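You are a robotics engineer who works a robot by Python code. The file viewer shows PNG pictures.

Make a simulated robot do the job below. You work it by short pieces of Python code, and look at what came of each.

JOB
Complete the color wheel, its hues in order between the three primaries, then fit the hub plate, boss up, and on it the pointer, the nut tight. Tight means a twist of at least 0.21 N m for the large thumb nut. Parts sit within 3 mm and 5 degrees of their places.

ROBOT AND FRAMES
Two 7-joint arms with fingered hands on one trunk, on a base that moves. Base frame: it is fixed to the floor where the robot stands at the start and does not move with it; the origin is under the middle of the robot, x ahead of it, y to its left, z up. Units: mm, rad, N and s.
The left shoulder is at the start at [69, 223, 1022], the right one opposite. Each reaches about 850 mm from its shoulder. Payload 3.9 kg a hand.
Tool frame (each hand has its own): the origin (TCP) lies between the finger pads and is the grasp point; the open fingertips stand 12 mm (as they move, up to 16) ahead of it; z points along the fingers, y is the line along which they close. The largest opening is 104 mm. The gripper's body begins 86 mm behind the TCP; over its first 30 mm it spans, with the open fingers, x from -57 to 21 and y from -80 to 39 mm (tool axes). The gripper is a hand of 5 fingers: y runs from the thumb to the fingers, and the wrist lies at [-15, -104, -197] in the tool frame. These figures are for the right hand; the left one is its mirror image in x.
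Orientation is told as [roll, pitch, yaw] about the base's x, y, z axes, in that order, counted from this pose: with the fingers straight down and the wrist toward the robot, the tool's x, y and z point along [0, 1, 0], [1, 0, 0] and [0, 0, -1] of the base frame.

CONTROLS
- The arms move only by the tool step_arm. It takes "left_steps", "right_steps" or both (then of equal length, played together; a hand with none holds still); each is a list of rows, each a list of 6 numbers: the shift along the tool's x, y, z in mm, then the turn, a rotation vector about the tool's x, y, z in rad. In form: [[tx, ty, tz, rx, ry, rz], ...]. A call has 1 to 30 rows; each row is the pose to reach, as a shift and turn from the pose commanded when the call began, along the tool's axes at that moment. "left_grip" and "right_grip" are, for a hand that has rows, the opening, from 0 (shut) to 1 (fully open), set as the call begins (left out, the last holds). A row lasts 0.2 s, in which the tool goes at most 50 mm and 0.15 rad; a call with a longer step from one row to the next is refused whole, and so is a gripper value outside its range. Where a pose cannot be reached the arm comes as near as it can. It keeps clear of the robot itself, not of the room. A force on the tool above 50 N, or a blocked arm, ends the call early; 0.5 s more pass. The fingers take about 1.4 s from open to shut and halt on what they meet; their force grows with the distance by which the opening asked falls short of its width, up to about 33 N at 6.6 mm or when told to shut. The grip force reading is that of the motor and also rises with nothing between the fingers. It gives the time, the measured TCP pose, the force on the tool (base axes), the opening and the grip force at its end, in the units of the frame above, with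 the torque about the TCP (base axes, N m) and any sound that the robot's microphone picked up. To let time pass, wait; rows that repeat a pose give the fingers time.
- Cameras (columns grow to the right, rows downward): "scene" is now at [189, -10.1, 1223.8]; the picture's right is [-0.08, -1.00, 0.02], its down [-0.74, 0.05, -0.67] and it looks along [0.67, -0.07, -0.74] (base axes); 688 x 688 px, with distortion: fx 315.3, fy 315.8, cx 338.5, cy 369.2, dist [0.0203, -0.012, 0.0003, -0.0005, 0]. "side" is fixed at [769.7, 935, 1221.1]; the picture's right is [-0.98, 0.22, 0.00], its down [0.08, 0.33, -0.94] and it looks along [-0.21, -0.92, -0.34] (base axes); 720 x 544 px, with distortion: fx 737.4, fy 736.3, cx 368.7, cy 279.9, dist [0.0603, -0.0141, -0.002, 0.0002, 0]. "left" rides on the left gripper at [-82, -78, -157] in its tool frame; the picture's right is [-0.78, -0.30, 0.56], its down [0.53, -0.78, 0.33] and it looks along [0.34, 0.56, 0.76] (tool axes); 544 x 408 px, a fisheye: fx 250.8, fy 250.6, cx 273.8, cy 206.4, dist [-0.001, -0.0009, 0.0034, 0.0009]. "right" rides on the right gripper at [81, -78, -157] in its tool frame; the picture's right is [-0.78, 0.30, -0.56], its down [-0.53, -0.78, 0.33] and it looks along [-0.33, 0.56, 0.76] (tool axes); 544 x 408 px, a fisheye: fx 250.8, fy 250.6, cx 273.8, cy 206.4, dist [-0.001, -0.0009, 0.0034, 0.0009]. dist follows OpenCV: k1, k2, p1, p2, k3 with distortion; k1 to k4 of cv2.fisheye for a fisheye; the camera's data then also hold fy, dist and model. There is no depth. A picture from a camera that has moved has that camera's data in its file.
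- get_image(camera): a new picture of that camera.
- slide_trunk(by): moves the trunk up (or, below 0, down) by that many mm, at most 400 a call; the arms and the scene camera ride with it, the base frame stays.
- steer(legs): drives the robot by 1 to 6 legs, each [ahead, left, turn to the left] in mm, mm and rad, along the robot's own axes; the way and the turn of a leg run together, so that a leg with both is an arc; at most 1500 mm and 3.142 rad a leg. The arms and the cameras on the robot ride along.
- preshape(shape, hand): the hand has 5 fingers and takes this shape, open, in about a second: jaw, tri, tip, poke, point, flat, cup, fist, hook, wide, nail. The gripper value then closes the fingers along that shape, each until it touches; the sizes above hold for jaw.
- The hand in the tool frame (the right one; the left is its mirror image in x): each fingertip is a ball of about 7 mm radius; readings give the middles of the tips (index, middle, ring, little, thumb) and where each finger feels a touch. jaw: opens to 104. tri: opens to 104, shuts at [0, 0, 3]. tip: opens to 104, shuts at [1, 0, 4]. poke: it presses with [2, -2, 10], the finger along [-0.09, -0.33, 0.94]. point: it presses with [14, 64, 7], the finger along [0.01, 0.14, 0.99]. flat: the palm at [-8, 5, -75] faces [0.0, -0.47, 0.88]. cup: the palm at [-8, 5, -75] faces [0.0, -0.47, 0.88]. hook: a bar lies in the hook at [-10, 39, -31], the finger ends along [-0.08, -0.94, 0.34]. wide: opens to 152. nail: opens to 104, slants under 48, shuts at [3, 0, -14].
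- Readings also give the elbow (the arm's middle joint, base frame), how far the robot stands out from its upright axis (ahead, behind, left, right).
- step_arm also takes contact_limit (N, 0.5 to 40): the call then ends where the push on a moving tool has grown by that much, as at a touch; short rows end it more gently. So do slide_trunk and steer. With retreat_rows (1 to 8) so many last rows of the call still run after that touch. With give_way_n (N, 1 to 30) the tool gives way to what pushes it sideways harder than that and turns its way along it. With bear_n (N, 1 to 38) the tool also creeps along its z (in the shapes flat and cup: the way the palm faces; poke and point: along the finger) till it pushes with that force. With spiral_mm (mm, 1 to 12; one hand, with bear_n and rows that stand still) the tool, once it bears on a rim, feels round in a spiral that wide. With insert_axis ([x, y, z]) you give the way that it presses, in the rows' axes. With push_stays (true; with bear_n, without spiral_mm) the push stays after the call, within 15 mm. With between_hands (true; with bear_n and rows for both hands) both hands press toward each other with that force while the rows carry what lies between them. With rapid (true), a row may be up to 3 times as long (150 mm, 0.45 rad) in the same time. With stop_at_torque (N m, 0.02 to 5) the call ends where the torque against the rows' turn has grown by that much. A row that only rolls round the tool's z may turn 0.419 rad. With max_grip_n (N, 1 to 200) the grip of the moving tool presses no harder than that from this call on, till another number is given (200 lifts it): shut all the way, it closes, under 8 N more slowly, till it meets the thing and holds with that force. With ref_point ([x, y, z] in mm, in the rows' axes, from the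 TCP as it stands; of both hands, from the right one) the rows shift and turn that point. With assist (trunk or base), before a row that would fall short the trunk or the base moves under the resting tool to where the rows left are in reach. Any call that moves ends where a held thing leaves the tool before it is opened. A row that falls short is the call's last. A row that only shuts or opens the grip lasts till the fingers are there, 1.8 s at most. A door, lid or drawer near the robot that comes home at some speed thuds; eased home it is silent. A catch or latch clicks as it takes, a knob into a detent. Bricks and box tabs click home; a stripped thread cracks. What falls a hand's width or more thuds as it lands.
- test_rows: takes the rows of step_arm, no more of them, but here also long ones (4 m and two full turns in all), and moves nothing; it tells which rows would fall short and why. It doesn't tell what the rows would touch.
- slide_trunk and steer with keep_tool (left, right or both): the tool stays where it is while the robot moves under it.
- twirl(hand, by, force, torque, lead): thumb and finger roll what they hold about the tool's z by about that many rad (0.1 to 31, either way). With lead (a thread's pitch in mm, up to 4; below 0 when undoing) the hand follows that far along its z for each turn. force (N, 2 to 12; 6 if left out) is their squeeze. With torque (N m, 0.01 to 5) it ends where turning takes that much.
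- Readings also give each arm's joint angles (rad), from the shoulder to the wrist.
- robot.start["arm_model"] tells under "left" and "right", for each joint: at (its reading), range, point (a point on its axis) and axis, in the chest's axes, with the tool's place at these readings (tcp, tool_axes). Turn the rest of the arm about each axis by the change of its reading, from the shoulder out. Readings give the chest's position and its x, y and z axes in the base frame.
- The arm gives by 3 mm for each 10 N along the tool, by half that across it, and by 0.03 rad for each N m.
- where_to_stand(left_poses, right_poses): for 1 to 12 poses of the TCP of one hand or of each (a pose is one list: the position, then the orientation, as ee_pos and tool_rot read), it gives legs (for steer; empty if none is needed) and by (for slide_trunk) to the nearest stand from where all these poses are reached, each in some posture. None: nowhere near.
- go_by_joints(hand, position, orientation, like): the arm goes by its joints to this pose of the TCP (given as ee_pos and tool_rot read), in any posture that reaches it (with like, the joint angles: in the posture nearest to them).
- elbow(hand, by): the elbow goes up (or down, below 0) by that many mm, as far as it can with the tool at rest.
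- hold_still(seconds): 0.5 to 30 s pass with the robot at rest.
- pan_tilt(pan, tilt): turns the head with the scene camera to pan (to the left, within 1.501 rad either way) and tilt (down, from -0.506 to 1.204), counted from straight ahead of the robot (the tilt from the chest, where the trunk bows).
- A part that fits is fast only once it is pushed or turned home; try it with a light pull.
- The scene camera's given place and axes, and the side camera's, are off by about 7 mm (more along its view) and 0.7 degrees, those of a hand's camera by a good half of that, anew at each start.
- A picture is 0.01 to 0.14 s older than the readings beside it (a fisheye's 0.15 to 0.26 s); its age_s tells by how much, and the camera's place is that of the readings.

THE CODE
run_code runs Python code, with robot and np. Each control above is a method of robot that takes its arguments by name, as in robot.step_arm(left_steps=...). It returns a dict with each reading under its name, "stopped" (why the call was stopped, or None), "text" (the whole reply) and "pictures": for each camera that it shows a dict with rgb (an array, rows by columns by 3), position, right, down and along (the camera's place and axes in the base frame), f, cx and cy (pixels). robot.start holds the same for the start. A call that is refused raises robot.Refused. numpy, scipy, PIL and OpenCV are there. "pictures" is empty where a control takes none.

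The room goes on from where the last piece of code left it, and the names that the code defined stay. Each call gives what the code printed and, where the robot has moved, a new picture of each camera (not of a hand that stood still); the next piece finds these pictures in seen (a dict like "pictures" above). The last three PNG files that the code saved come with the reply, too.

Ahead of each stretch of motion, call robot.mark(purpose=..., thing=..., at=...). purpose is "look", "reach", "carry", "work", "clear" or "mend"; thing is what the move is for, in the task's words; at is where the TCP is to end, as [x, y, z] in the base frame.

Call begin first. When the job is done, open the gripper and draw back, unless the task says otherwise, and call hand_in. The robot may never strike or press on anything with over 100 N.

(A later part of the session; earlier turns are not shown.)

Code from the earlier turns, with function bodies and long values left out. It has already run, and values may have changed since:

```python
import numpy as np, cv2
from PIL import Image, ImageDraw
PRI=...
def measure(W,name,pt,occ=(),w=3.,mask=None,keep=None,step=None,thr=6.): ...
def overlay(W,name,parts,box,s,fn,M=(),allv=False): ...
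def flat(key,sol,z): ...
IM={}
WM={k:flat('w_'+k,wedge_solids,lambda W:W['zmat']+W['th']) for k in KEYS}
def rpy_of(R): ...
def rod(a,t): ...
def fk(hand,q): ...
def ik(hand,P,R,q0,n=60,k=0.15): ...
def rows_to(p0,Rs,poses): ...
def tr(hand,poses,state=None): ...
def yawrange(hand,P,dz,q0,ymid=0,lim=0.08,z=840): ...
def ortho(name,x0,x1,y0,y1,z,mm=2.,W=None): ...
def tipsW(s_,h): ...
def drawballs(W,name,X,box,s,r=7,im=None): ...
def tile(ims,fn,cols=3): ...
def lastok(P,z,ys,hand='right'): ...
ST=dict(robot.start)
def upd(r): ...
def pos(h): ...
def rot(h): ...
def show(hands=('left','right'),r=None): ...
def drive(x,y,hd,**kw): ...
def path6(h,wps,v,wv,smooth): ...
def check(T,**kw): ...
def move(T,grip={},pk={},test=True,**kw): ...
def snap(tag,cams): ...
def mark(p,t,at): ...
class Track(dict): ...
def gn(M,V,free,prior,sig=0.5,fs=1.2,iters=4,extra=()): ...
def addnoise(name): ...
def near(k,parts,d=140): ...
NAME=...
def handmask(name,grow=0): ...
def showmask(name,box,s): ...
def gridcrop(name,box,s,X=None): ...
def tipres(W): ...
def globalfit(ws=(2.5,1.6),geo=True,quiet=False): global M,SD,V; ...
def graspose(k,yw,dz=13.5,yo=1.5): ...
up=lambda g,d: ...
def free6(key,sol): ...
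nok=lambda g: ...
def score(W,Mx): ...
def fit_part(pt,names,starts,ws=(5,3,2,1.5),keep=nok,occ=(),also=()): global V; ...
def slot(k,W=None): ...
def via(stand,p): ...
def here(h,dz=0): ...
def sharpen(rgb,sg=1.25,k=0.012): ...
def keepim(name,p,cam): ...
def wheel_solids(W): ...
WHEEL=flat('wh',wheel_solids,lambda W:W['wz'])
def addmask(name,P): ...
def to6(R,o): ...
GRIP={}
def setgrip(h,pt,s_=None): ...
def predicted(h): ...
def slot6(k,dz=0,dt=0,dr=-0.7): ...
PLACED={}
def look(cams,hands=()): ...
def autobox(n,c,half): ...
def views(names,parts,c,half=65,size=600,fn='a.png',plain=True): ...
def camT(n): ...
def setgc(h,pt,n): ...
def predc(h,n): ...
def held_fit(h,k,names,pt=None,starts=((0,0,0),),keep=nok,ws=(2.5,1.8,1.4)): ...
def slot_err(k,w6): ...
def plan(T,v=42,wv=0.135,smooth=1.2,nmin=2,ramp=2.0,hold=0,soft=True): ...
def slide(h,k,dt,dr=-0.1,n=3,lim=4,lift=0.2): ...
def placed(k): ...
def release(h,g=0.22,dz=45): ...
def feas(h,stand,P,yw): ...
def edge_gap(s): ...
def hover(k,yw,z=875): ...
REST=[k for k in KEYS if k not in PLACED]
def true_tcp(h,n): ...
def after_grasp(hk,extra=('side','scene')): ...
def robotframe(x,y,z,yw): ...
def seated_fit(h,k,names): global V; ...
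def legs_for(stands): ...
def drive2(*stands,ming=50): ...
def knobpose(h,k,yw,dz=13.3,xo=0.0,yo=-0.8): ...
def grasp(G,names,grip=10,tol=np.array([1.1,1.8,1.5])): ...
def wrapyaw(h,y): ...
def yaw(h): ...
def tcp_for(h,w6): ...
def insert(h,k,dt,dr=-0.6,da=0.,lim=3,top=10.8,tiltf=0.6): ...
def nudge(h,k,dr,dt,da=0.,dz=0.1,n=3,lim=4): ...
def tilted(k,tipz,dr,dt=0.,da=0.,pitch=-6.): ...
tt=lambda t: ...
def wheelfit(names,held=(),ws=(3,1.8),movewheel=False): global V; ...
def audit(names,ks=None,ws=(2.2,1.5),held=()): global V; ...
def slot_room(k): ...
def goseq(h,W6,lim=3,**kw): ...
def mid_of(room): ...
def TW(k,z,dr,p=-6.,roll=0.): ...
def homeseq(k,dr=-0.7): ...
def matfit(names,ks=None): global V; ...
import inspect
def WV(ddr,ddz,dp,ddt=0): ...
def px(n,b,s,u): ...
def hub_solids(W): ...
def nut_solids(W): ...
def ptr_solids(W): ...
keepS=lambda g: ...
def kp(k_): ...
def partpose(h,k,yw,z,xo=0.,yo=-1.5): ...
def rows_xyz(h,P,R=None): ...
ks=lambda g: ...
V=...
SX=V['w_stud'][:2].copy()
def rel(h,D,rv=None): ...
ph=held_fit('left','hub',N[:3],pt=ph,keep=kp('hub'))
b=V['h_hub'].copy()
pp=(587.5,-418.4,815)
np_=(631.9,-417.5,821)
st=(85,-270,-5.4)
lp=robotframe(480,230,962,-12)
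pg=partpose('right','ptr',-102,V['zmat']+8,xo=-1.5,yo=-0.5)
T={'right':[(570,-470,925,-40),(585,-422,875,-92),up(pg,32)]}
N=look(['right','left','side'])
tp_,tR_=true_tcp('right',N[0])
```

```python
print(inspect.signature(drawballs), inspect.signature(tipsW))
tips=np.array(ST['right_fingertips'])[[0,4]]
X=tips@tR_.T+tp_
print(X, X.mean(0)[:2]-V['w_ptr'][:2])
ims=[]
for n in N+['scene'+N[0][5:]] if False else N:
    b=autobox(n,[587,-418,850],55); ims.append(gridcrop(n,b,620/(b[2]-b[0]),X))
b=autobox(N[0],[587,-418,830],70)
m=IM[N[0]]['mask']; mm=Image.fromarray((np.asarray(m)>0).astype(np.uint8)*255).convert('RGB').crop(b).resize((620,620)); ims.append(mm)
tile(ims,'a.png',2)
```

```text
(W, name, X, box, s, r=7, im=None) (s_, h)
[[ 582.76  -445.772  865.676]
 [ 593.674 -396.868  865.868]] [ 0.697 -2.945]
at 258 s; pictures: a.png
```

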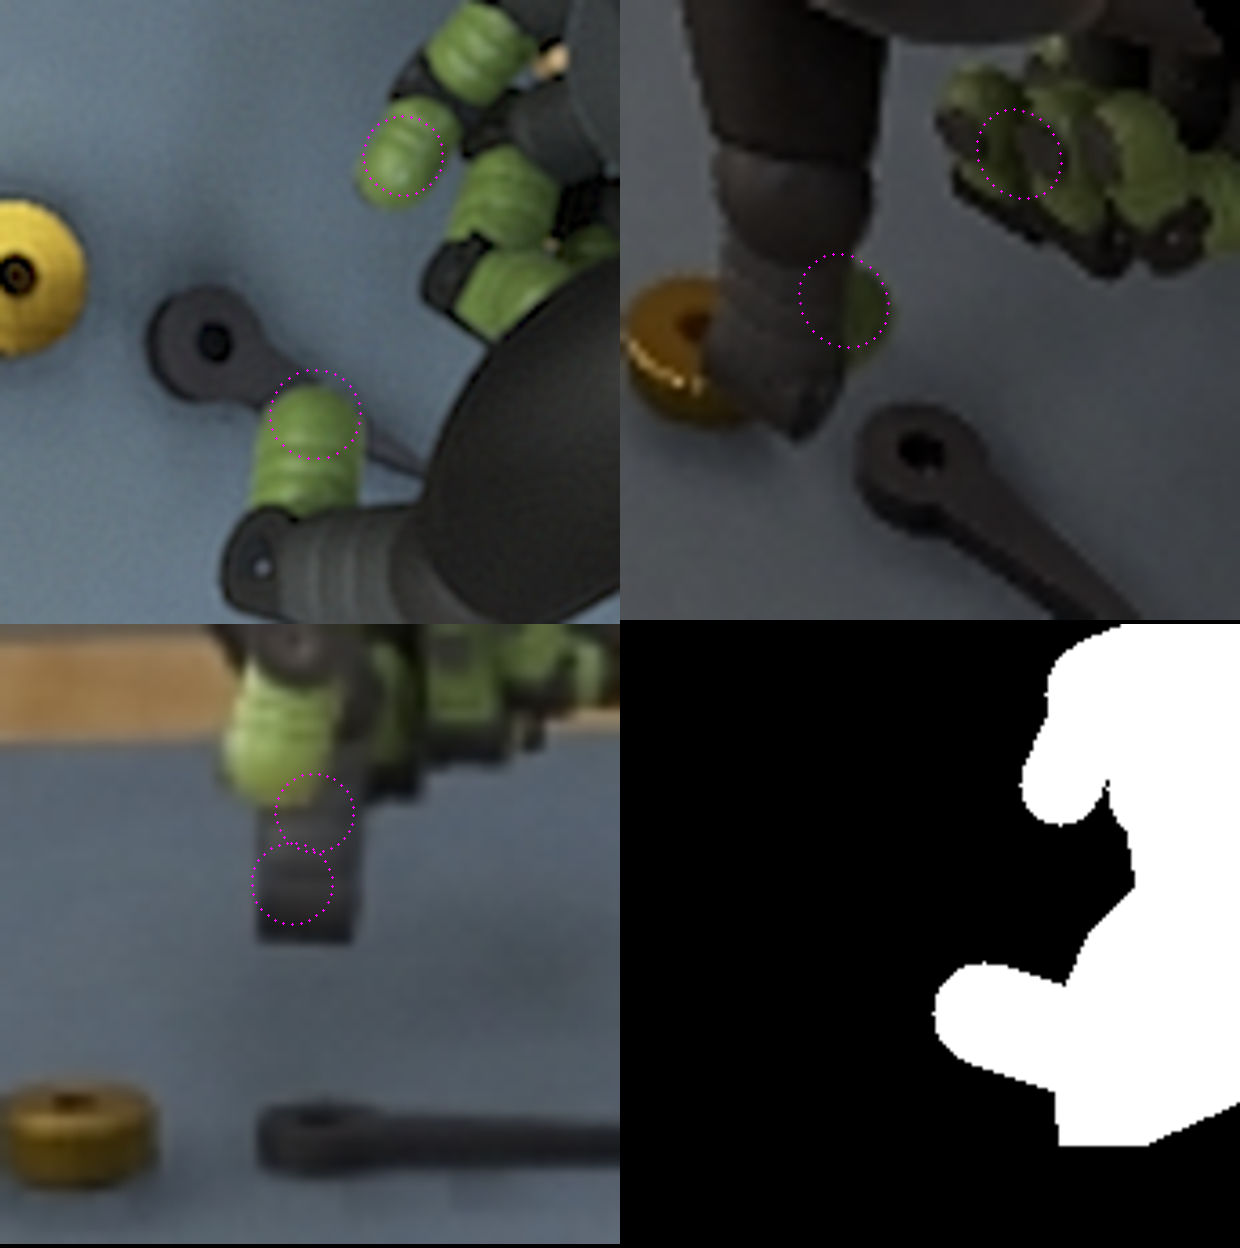

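```python
rows=[[-1.2*min(1,(i+1)/3),-0.7*min(1,(i+1)/3),z,0,0,0] for i,z in enumerate((4,9,14,19,24,29,34,38.5,42,44.5))]
r=upd(robot.step_arm(right_steps=rows,contact_limit=3)); show(['right'])
if not ST['stopped']:
    r=upd(robot.step_arm(right_steps=[[0,0,0,0,0,0]]*5,bear_n=3)); show(['right'])
print(r['text'][:900])
N=look(['right','left','side']); matfit(N[:1])
tp_,tR_=true_tcp('right',N[0]); print(tp_-pos('right'),'ring in tool',(np.r_[V['w_ptr'][:2],V['zmat']]-tp_)@tR_)
views(N,[WM[k_] for k_ in REST],[587,-418,815],half=55,size=620)
```

```text
t 262.2 stopped None base [85.6, -275.6, -0.093]
right [ 584.9 -418.1  804.5] rpy [   0.17    0.06 -102.04] F [0.4, -0.6, 0.6] M [0.01, 0.01, 0.01] gap 35.4 f 0.0 q [1.63, 0.087, -2.009, 1.199, -1.639, 1.763, -0.342] elb [423.6, -537.6, 1120.5]
t 263.7 stopped None base [85.6, -275.6, -0.093]
right [ 587.  -419.7  800.3] rpy [   0.23    0.06 -102.04] F [0.2, 0.2, 3.9] M [-0.07, 0.03, -0.02] gap 35.8 f 0.2 q [1.62, 0.084, -2.012, 1.189, -1.646, 1.756, -0.344] elb [421.4, -536.0, 1119.7]
time_s: 263.7
left_ee_pos: [579.2, -85.1, 963.8]
left_tool_rot: [-0.003, -0.006, -0.293]
left_force: [0.4, 0.0, 0.2]
left_mean force: [-0.08, -0.13, 0.05]
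left_moment: [0.01, -0.01, 0.02]
left_finger_gap: 97.1
left_finger_force: 0.0
left_shape: tip
left_fingertips: [[-0.5, 57.9, 1.7], [9.1, -3.0, -47.3], [25.4, -6.0, -54.5], [35.7, -8.5, -62.7], [-0.8, -60.7, 1.7]]
left_joint angles: [1.827, 1.114, -1.698, 2.11, 1.164, -1.121, 0.906]
left_elbow: [320.3, 214.1, 1164.4]
right_ee_pos: [587.0, -419.7, 800.3]
right_tool_rot: [0.004, 0.001, -1.781]
right_force: [0.2, 0.2, 3.9]
right_mean force: [0.07, 0.03, 0.97]
right_moment: [-0.07, 0.03, -0.02]
right_finger_gap: 35.8
right_finger_force: 0.2
right_shape: nail
right_fingertips: [[2.7, 24.2, -15.6], [-8.7, -3.5, -46.8], [-24.5, -7.0, -54.3], [-36.2, -8.9, -62.8], [2.9, -24.9, -14.5]]
right_touch: [[4.3, 21.2, -7.5], -, -, -, [0.7, -25.0, -6.8]
right74 [-0.069 -1.248  1.066  0.188 -0.017 -0.116] {'w_nut': 0.75, 'w_ptr': 0.42}
[ 0.184 -2.17  -0.313] ring in tool [-0.351 -3.483 -9.132]
at 265 s; pictures: scene, right, side, a.png
```

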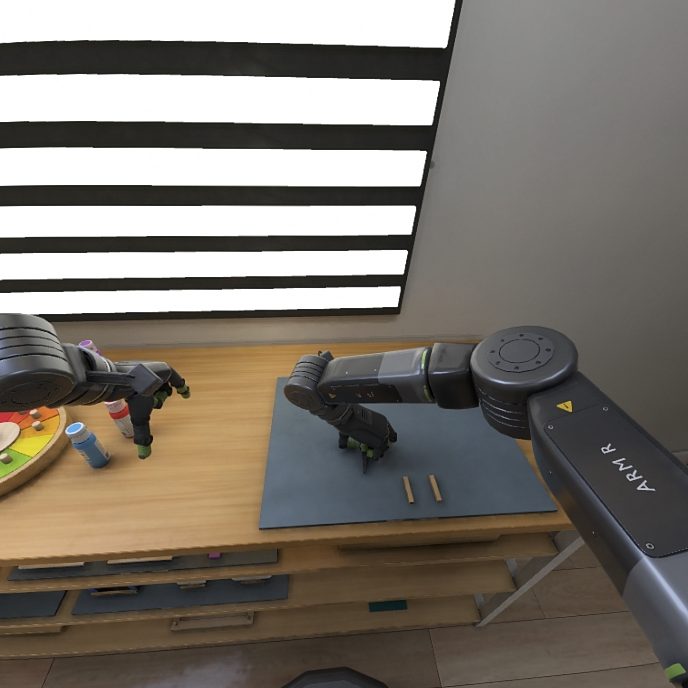

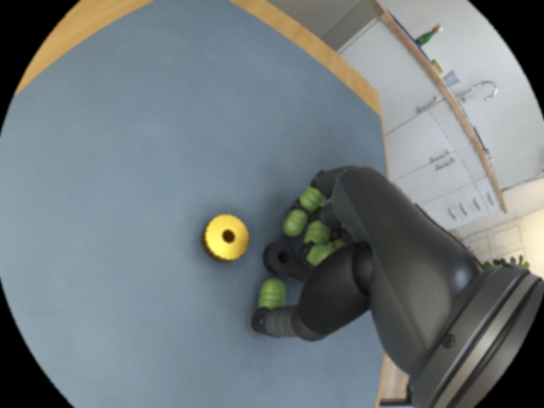

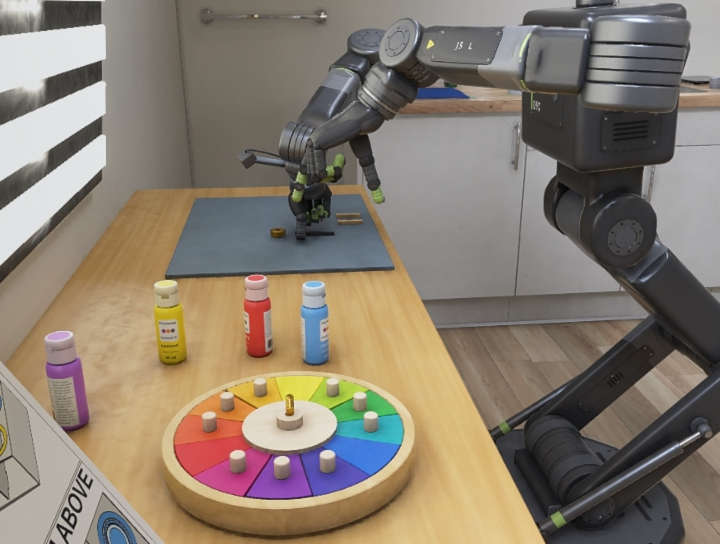

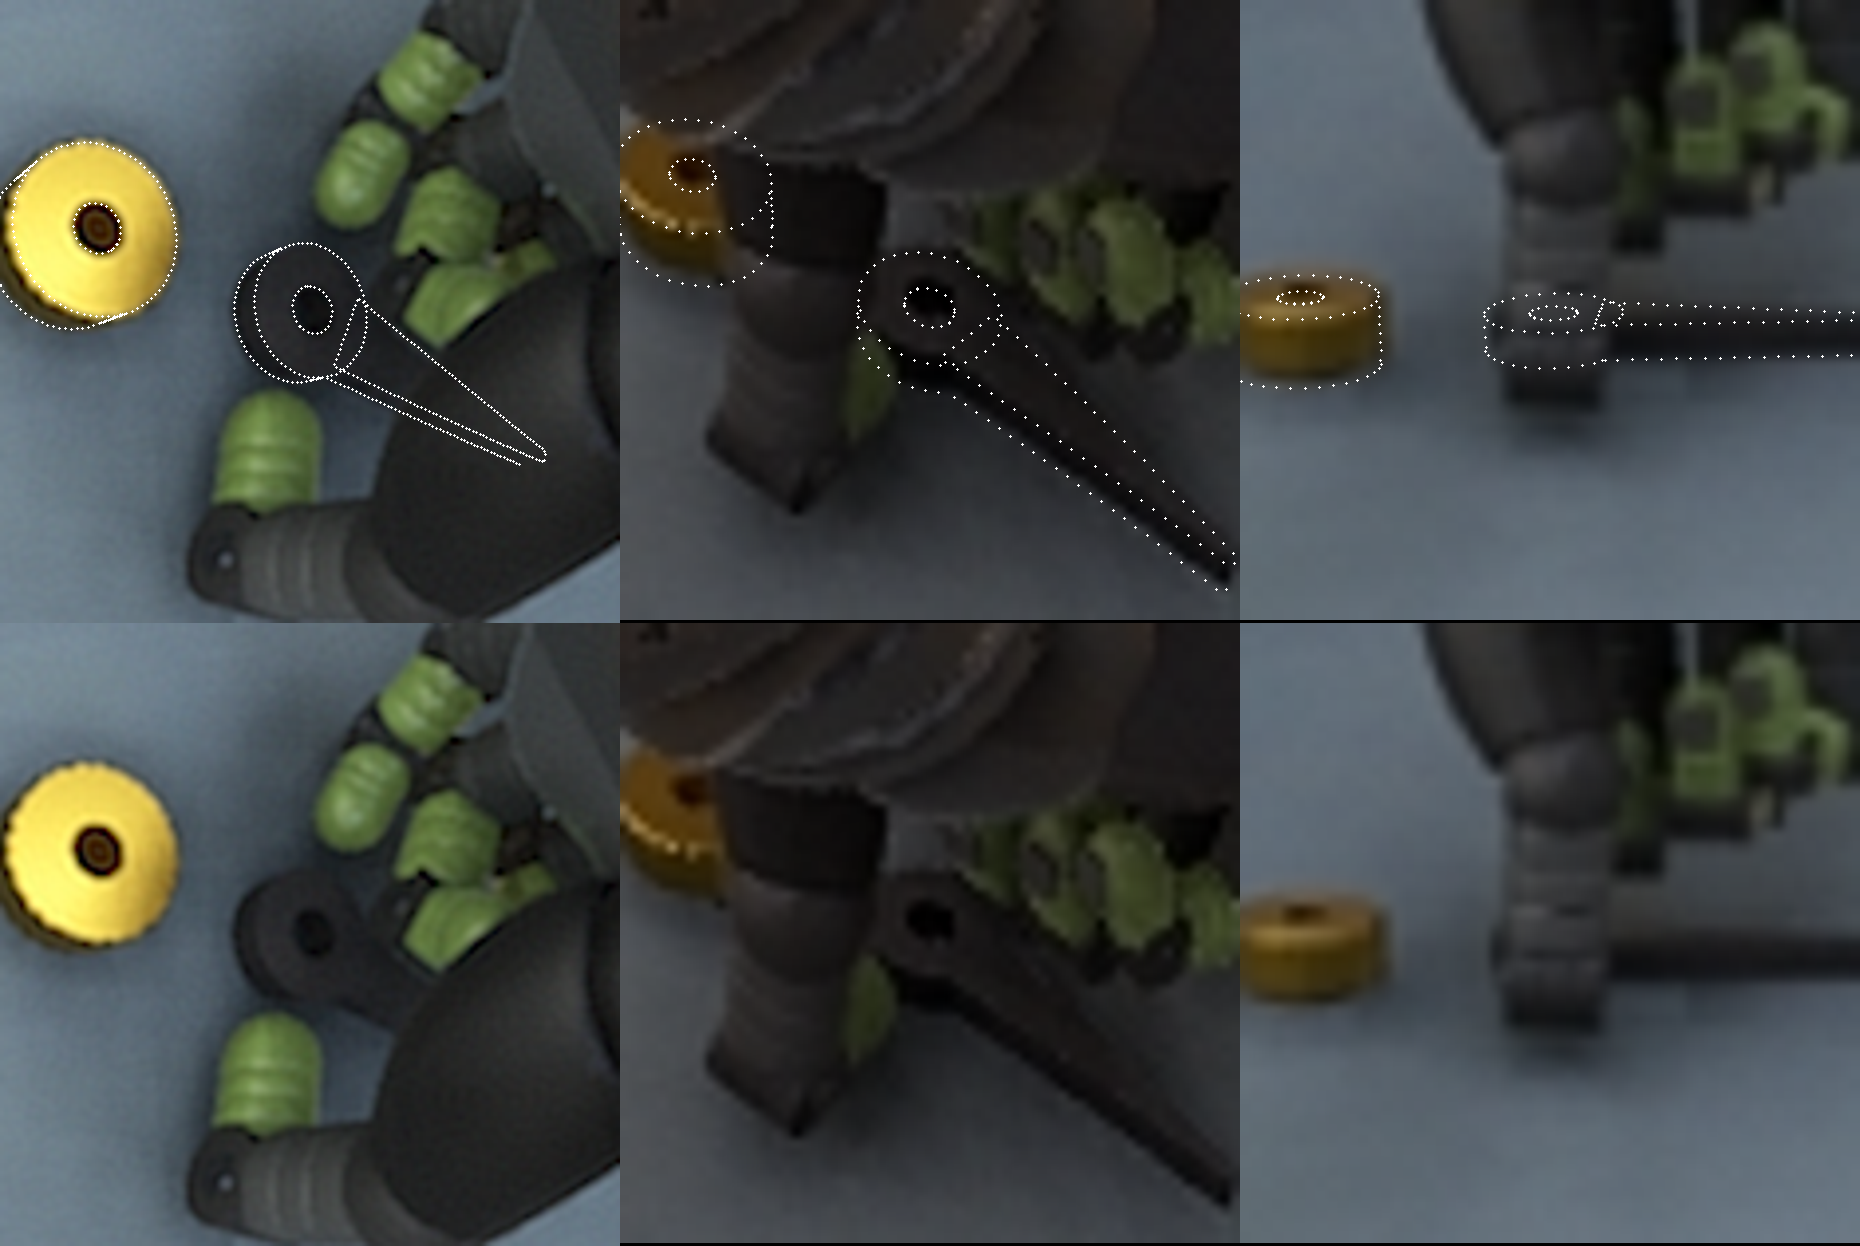

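```python
ST['right_touch']=None
r=upd(robot.step_arm(right_steps=[[0,0,0,0,0,0]],right_grip=0.0,max_grip_n=5,bear_n=3)); show(['right'])
print(ST['right_fingertips'],ST['right_touch'])
N=look(['right','left','side'])
REST.remove('ptr'); matfit(N[:1])
pp_=free6('h_ptr',ptr_solids); b=np.r_[V['w_ptr'][:2],V['zmat'],0,0,V['w_ptr'][2]]; V['h_ptr']=b.copy()
views(N,[pp_,WM['nut']],[587,-418,815],half=55,size=620)
```

```text
t 268.1 stopped None base [85.6, -275.6, -0.093]
right [ 586.6 -419.7  800.2] rpy [   0.17   -0.06 -102.04] F [-0.8, 0.1, 2.1] M [-0.07, 0.02, -0.02] gap 19.5 f 4.5 q [1.62, 0.084, -2.012, 1.19, -1.644, 1.756, -0.344] elb [421.4, -536.0, 1119.7]
[[2.4, 16.8, -13.4], [-8.8, -2.5, -52.0], [-24.7, -6.9, -60.4], [-36.8, -7.7, -67.1], [3.0, -17.4, -15.1]] [[1.5, 12.8, -10.2], None, None, None, [3.6, -11.6, -14.4]]
right75 [-0.334 -1.002  0.586  0.124 -0.046  0.043] {'w_nut': 0.36}
at 269 s; pictures: scene, right, side, a.png
```

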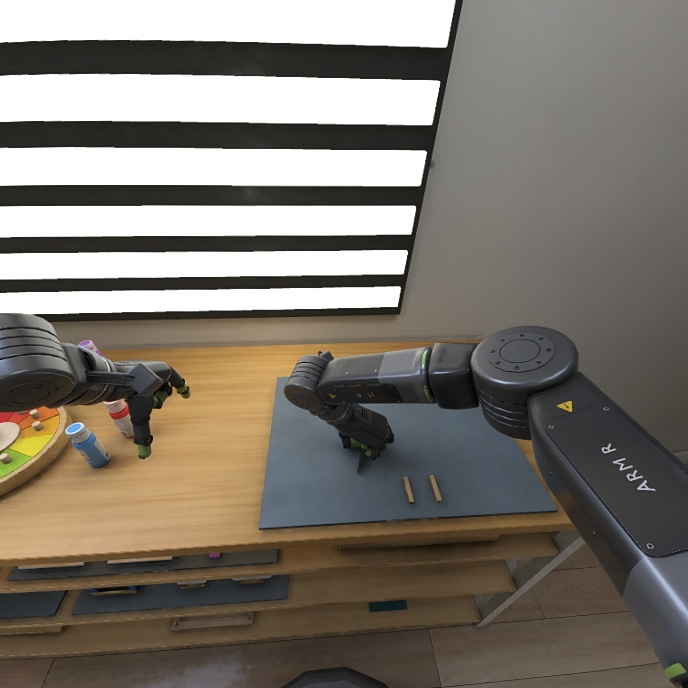

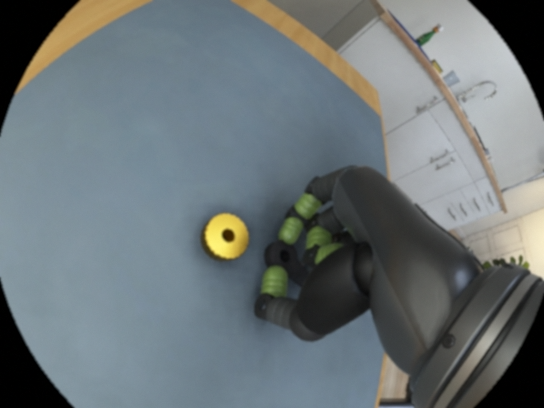

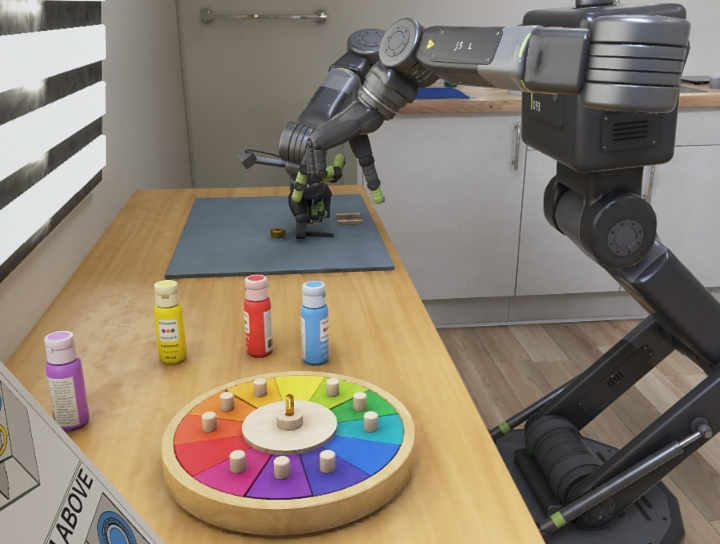

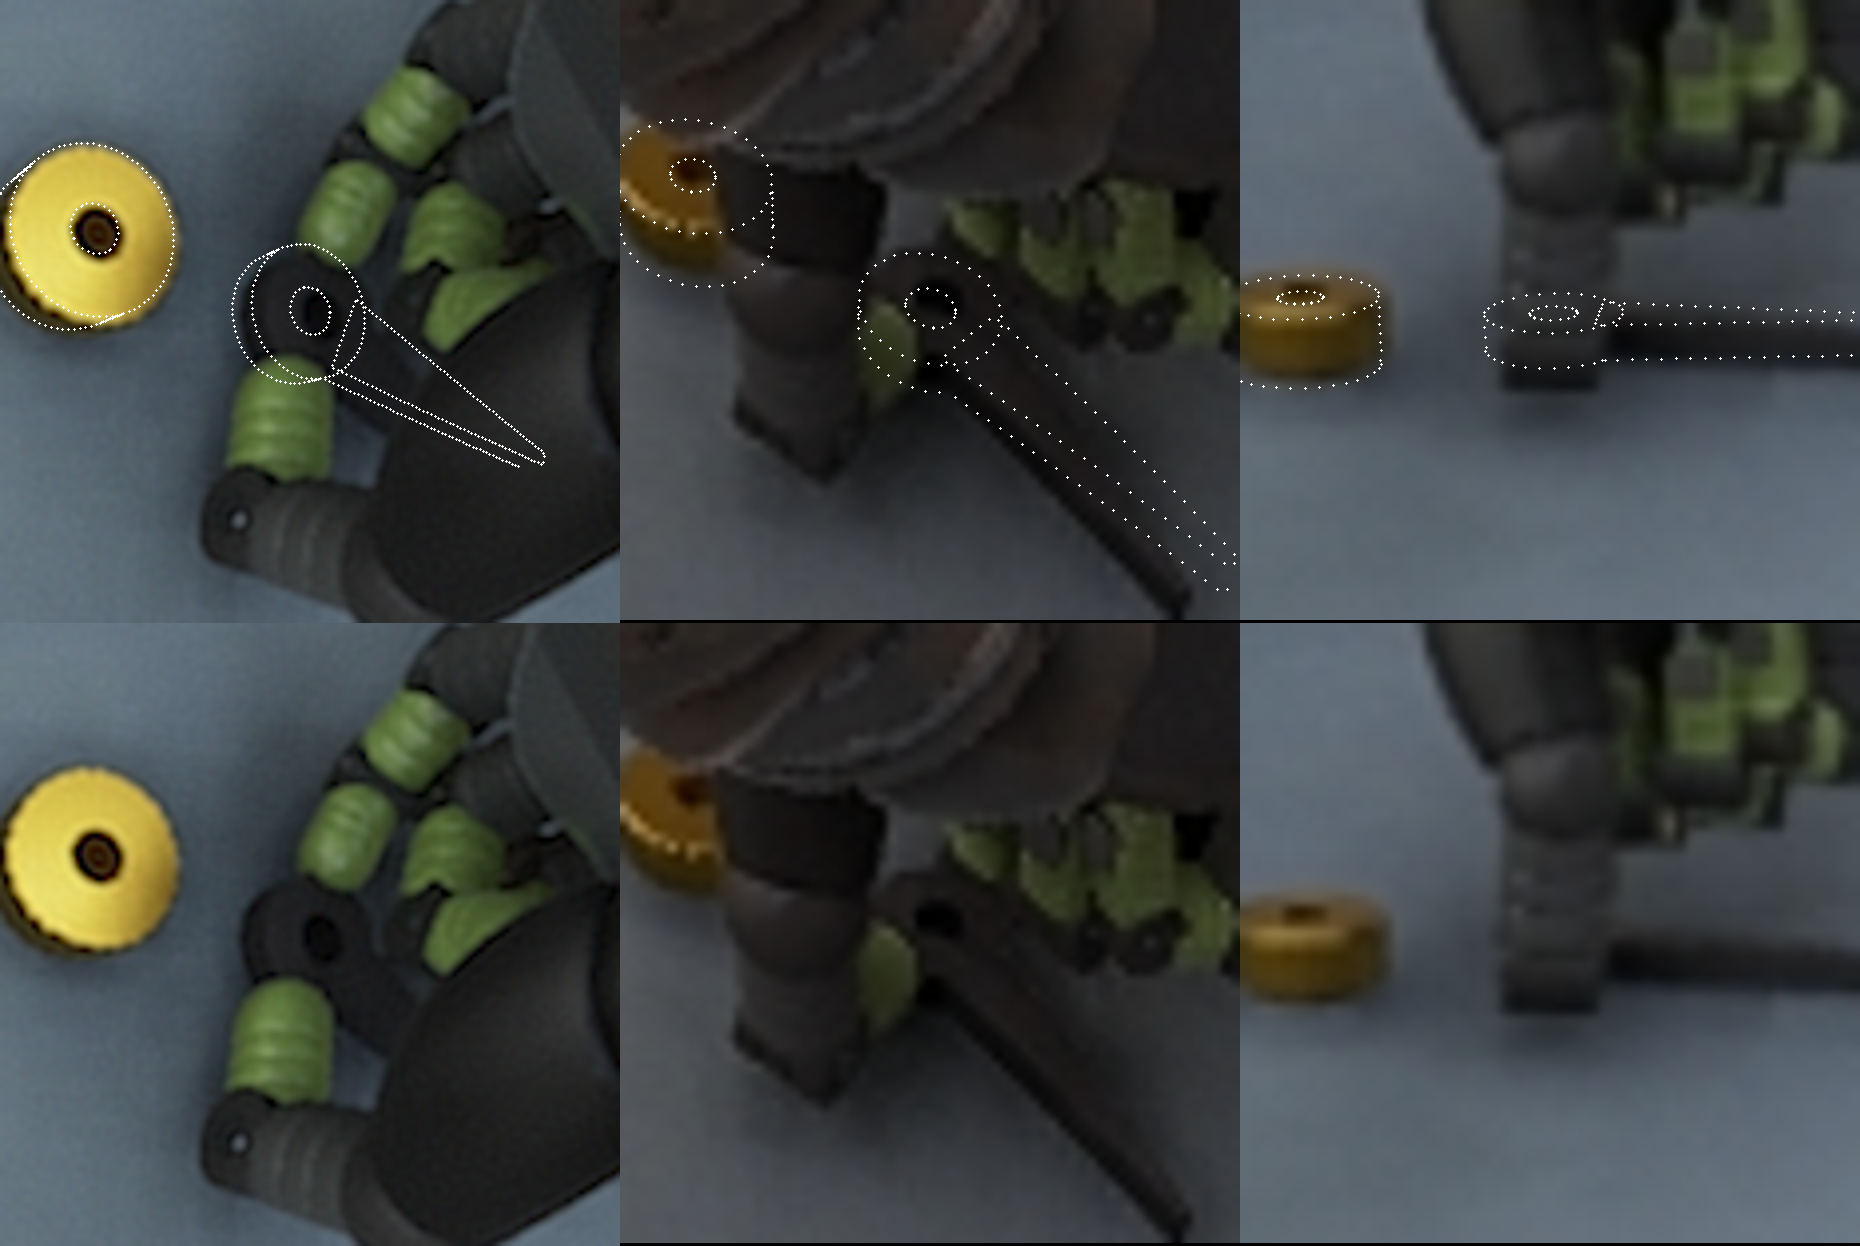

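```python
mark('carry',NAME['ptr'],pos('right')+[0,0,32])
ST['right_touch']=None
r=upd(robot.step_arm(right_steps=[[0,0,-z,0,0,0] for z in(4,11,19,27,32)])); show(['right'])
print(ST['right_fingertips'],ST['right_touch'])
N=look(['right','left','side','scene']); matfit([N[0],N[3]])
for w in(3,2,1.5):
    Mx=[measure(V,N[1],WM['nut'],w=w)]; V,_=gn([m for m in Mx if m],V,['e_'+N[1]],PRI,iters=2)
b=np.r_[586.5,-418.3,V['zmat']+32,0,0,154.]; V['h_ptr']=b.copy(); PRI['h_ptr']=(b,np.array([4,4,4,8,8,8.]))
s_,sd_,Mx=fit_part(pp_,N,[b+[0,0,z,0,p,a] for z in(-2,1) for p in(0,5,10) for a in(-3,3)],ws=(3,2.2,1.6),keep=kp('ptr'))
print(s_,V['h_ptr'],sd_,{m['name']:round(score(V,[m]),2) for m in Mx})
views(N,[pp_,WM['nut']],[575,-413,838],half=60,size=470)
```

```text
t 270.6 stopped None base [85.6, -275.6, -0.093]
right [ 586.  -420.1  833.8] rpy [   0.17    0.06 -101.93] F [-0.1, 0.1, -0.4] M [0.02, -0.03, 0.03] gap 17.8 f 5.2 q [1.679, 0.108, -1.986, 1.241, -1.614, 1.801, -0.344] elb [421.5, -542.8, 1140.3]
[[2.9, 15.4, -13.1], [-9.2, -1.8, -57.5], [-24.2, -4.9, -64.1], [-36.2, -6.2, -69.4], [3.0, -17.4, -15.1]] [[0.9, 10.2, -11.3], None, None, None, [4.0, -12.1, -14.4]]
right76 [ 0.198 -1.028  0.64   0.133  0.017  0.039] {'w_nut': 0.7}
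scene76 [ 0.609 -0.248 -0.009  0.118  0.286 -0.056] {'w_nut': 0.2}
0.437476813401556 [ 586.264 -419.451  841.498   -4.263   -0.288  151.251] [0.123 0.137 0.161 0.901 0.308 0.302] {'right76': np.float64(0.52), 'left76': np.float64(0.6), 'side76': np.float64(0.47), 'scene76': np.float64(0.2)}
at 272 s; pictures: scene, right, side, a.png
```

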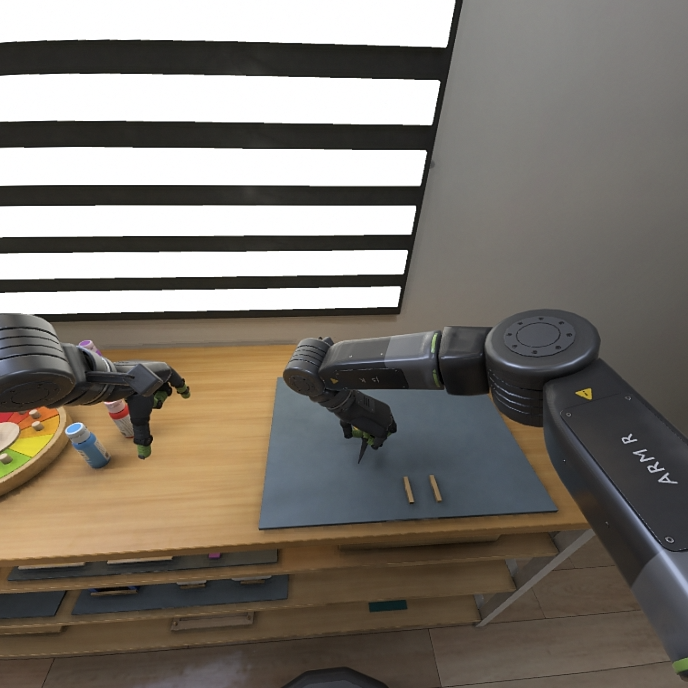

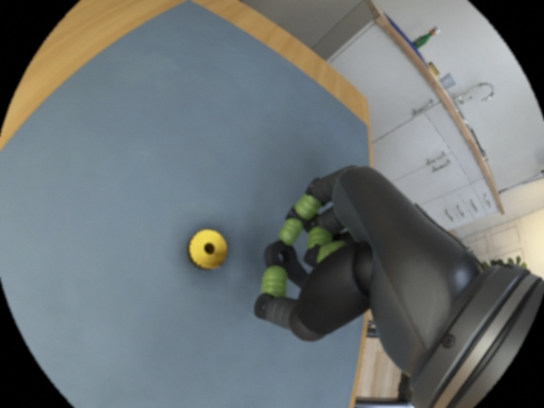

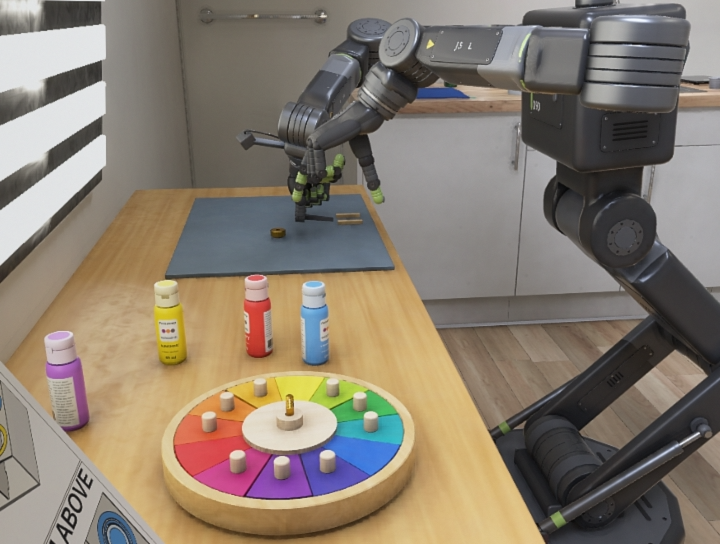

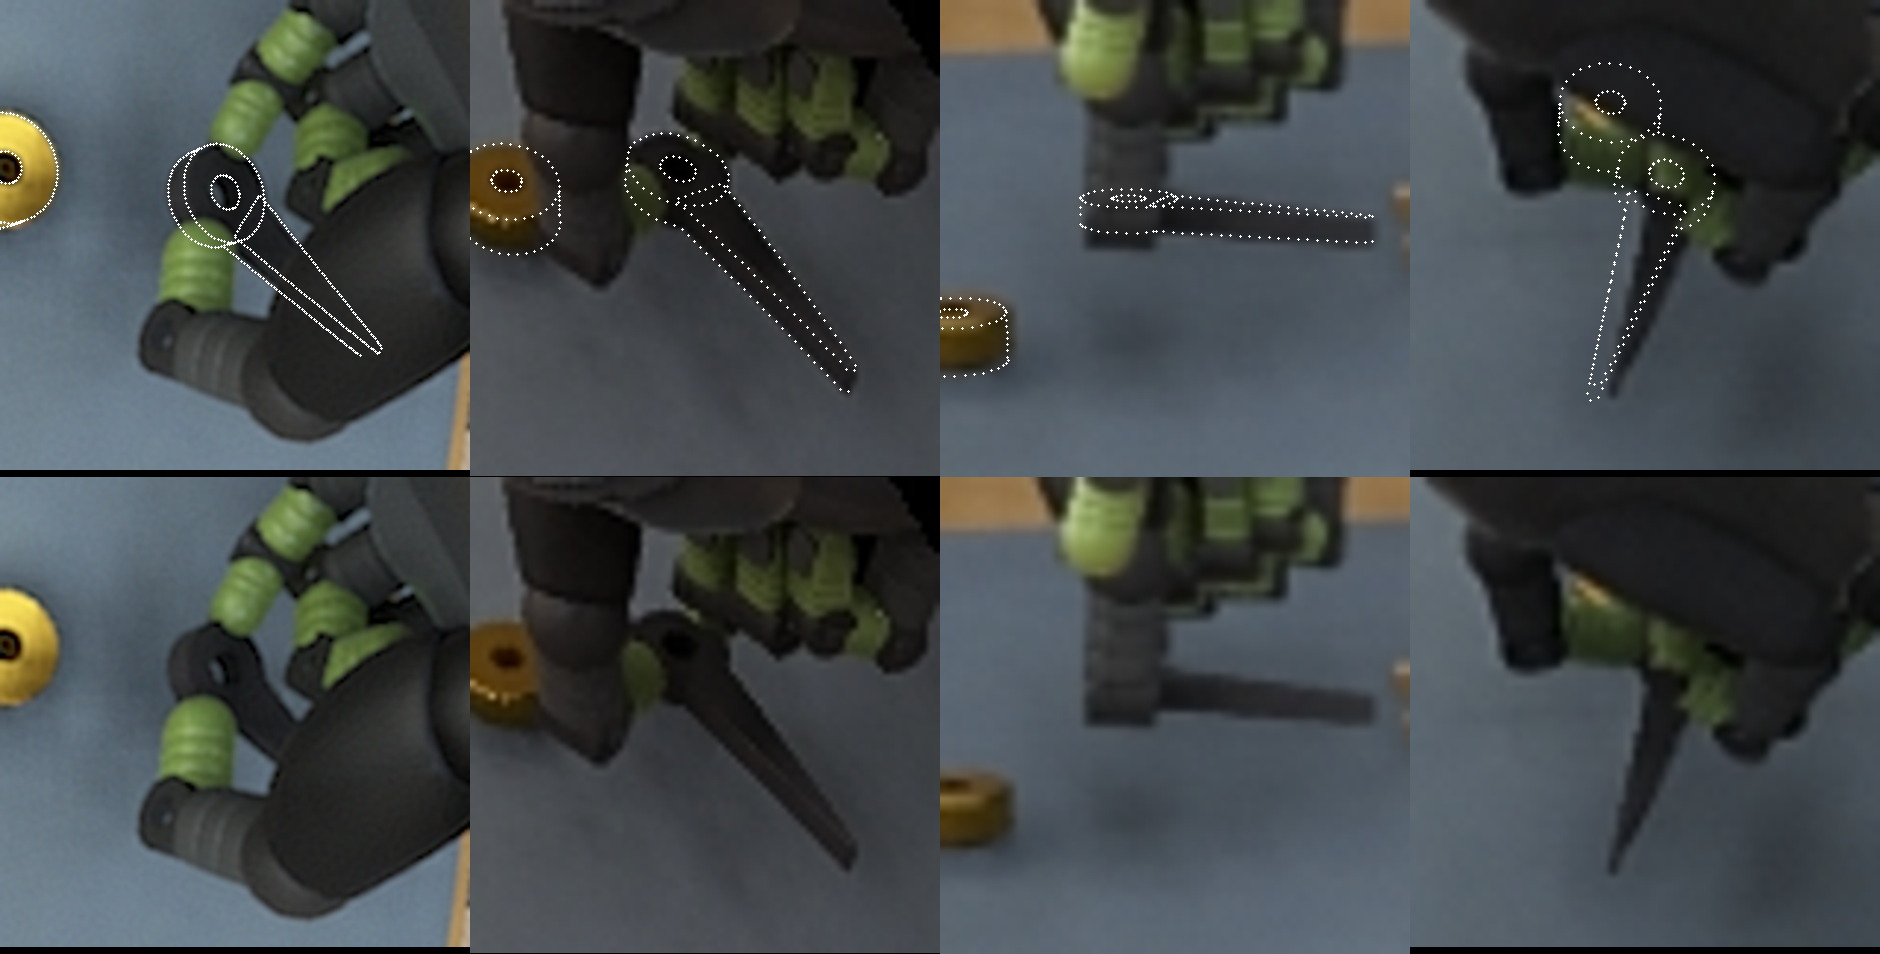

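```python
V['e_scene76']=V['e_scene72'].copy()
s_,sd_,Mx=fit_part(pp_,N[:3],[V['h_ptr']],ws=(2.2,1.6),keep=kp('ptr')); print(s_,V['h_ptr'])
tp_,tR_=true_tcp('right',N[0]); R_,o_=pp_['pose'](V); GRIP['right']=(tR_.T@R_,(o_-tp_)@tR_); setgc('right',pp_,N[0]); print(GRIP['right'])
ng=partpose('left','nut',-28,V['zmat']+11.3,xo=-1.0,yo=-0.3); print(ng)
rw=(545,-660,955,-2)
TT={'right':[(582,-440,880,-92),(560,-560,935,-45),rw],'left':[(590,-180,955,-20),(610,-310,925,-24)]}
print(check(TT))
mark('carry',NAME['ptr'],rw)
move(TT,grip={'left':0.39},pk=dict(soft=False)); show(['left','right']); print(ST['right_touch'])
mark('reach',NAME['nut'],ng)
move({'left':[(629,-400,878,-27.5),up(ng,30)]},pk=dict(hold=1)); show(['left']); print(ST['left_fingertips'])
N=look(['left','right','side']); matfit(N[:1])
tp_,tR_=true_tcp('left',N[0]); print(tp_-pos('left'),'nut in tool',(np.r_[V['w_nut'][:2],V['zmat']]-tp_)@tR_)
X=np.array(ST['left_fingertips'])[[0,4]]@tR_.T+tp_
b=autobox(N[0],[632,-417,830],55); b2=autobox(N[1],predc('right',N[1])[:3],55); V['h_ptr']=predc('right',N[1])
tile([overlay(V,N[0],[WM['nut']],b,620/(b[2]-b[0]),None),gridcrop(N[0],b,620/(b[2]-b[0]),X),overlay(V,N[1],[pp_],b2,620/(b2[2]-b2[0]),None)],'a.png',3)
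```

```text
0.5366308291242992 [ 586.335 -419.427  841.598   -4.029   -0.044  151.466]
(array([[-0.958, -0.286, -0.016],
       [-0.286,  0.956,  0.069],
       [-0.005,  0.07 , -0.998]]), array([-0.141, -2.323, -7.749]))
(np.float64(632.6023124309057), np.float64(-416.71521747374817), 820.4151849177189, -28)
every row is in reach
t 278.0 stopped None base [85.6, -275.6, -0.093]
left [ 609.3 -311.8  925.9] rpy [  0.34   0.06 -23.95] F [0.0, -0.7, -0.1] M [0.01, -0.04, 0.01] gap 41.8 f 0.0 q [1.714, 0.435, -1.691, 1.761, 1.031, -1.154, 1.147] elb [449.5, 37.4, 1152.7]
right [ 544.4 -658.3  952.3] rpy [ 0.23  0.   -2.23] F [0.4, -0.2, -0.5] M [-0.02, 0.01, -0.03] gap 18.2 f 5.1 q [2.171, 1.262, -2.14, 1.969, -1.885, 0.944, -2.372] elb [173.2, -813.9, 1185.2]
[[-0.5, 10.6, -11.0], None, None, None, [3.7, -11.8, -13.9]]
t 279.7 stopped None base [85.6, -275.6, -0.093]
left [ 632.1 -414.1  848.4] rpy [ -0.29   0.23 -28.3 ] F [0.3, 0.7, -0.1] M [-0.02, 0.01, 0.03] gap 41.8 f 0.0 q [1.569, 0.117, -1.731, 1.37, 0.965, -1.009, 1.073] elb [466.9, -65.5, 1104.3]
[[0.3, 26.8, 4.3], [8.8, -3.6, -47.2], [25.4, -6.0, -54.5], [37.4, -7.6, -62.0], [-0.4, -27.8, 3.0]]
left77 [ 0.671 -0.216  0.478  0.046  0.104 -0.028] {'w_nut': 0.75}
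[-0.166 -0.858 -0.84 ] nut in tool [-1.964  1.289 38.454]
at 280 s; pictures: scene, right, left, side, a.png
```

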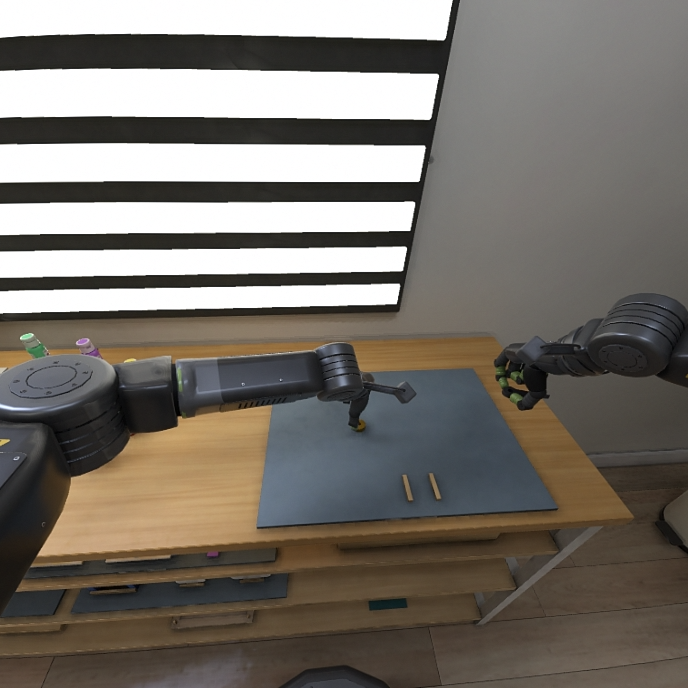

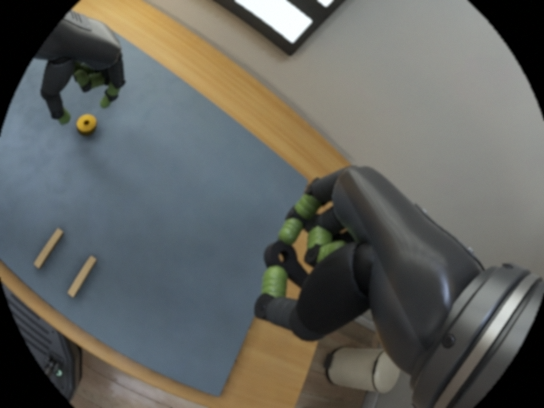

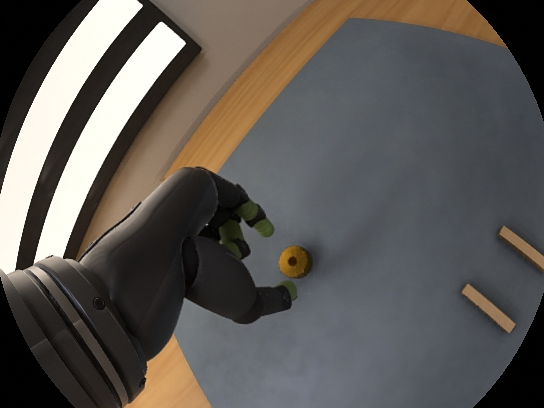

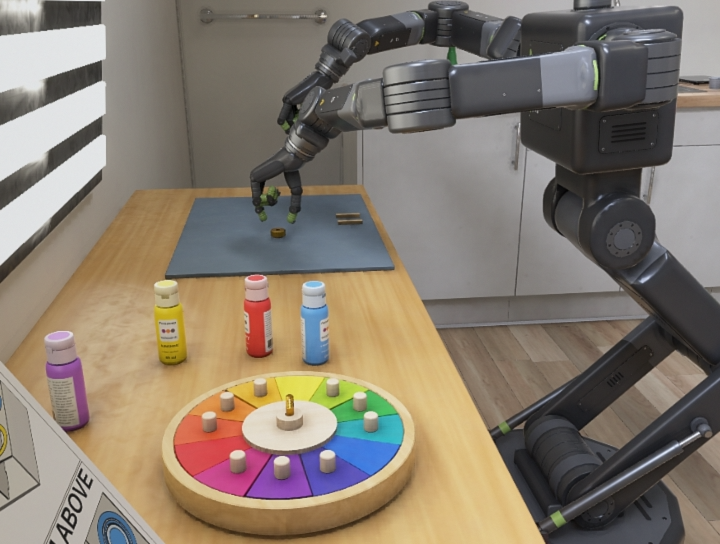

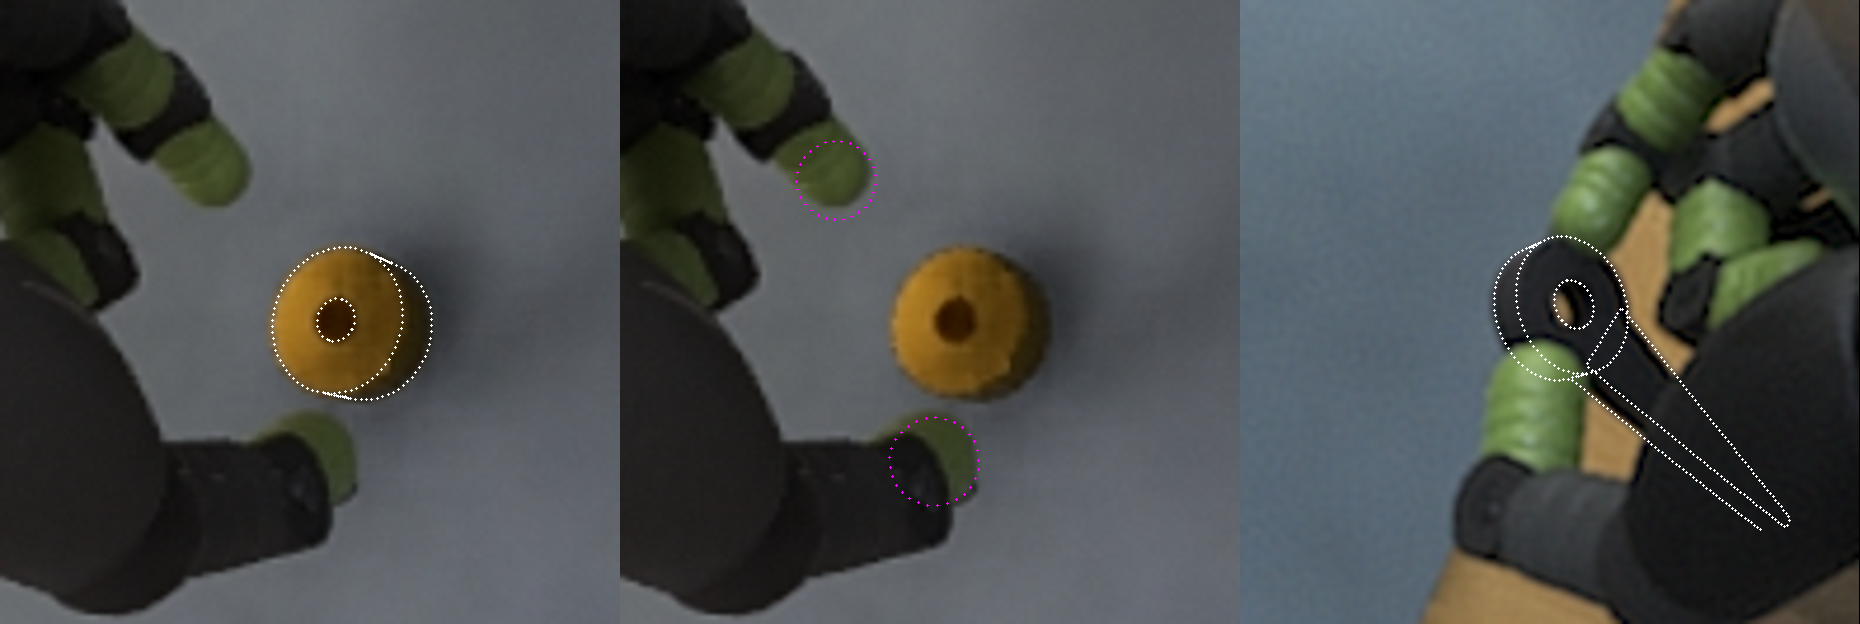

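```python
rows=[[-1.8*min(1,(i+1)/3),0.5*min(1,(i+1)/3),z,0,0,0] for i,z in enumerate((4,9,14,18.5,22,24.2,25.5,26.5,27.2))]
ST['left_touch']=None
r=upd(robot.step_arm(left_steps=rows,contact_limit=2.5)); show(['left']); print(ST['left_fingertips'],ST['left_touch'])
N=look(['left','right']); matfit(N[:1])
tp_,tR_=true_tcp('left',N[0]); print(tp_-pos('left'),'nut in tool',(np.r_[V['w_nut'][:2],V['zmat']]-tp_)@tR_)
X=np.array(ST['left_fingertips'])[[0,4]]@tR_.T+tp_
b=autobox(N[0],[632,-417,818],45)
tile([overlay(V,N[0],[WM['nut']],b,620/(b[2]-b[0]),None),gridcrop(N[0],b,620/(b[2]-b[0]),X)],'a.png',2)
```

```text
t 281.9 stopped None base [85.6, -275.6, -0.093]
left [ 632.7 -417.5  820.2] rpy [ -0.29   0.11 -28.3 ] F [-0.3, 0.1, -0.7] M [0.0, -0.02, 0.0] gap 41.8 f 0.0 q [1.525, 0.098, -1.765, 1.333, 0.925, -0.967, 1.096] elb [462.9, -72.2, 1091.0]
[[0.3, 26.8, 4.3], [8.8, -3.6, -47.2], [25.4, -6.0, -54.5], [37.4, -7.6, -62.0], [-0.4, -27.8, 3.0]] None
left78 [-0.139 -0.167 -0.122  0.012 -0.008  0.004] {'w_nut': 0.59}
[ 0.123 -0.084  0.25 ] nut in tool [-0.286 -0.88  11.338]
at 282 s; pictures: scene, left, side, a.png
```

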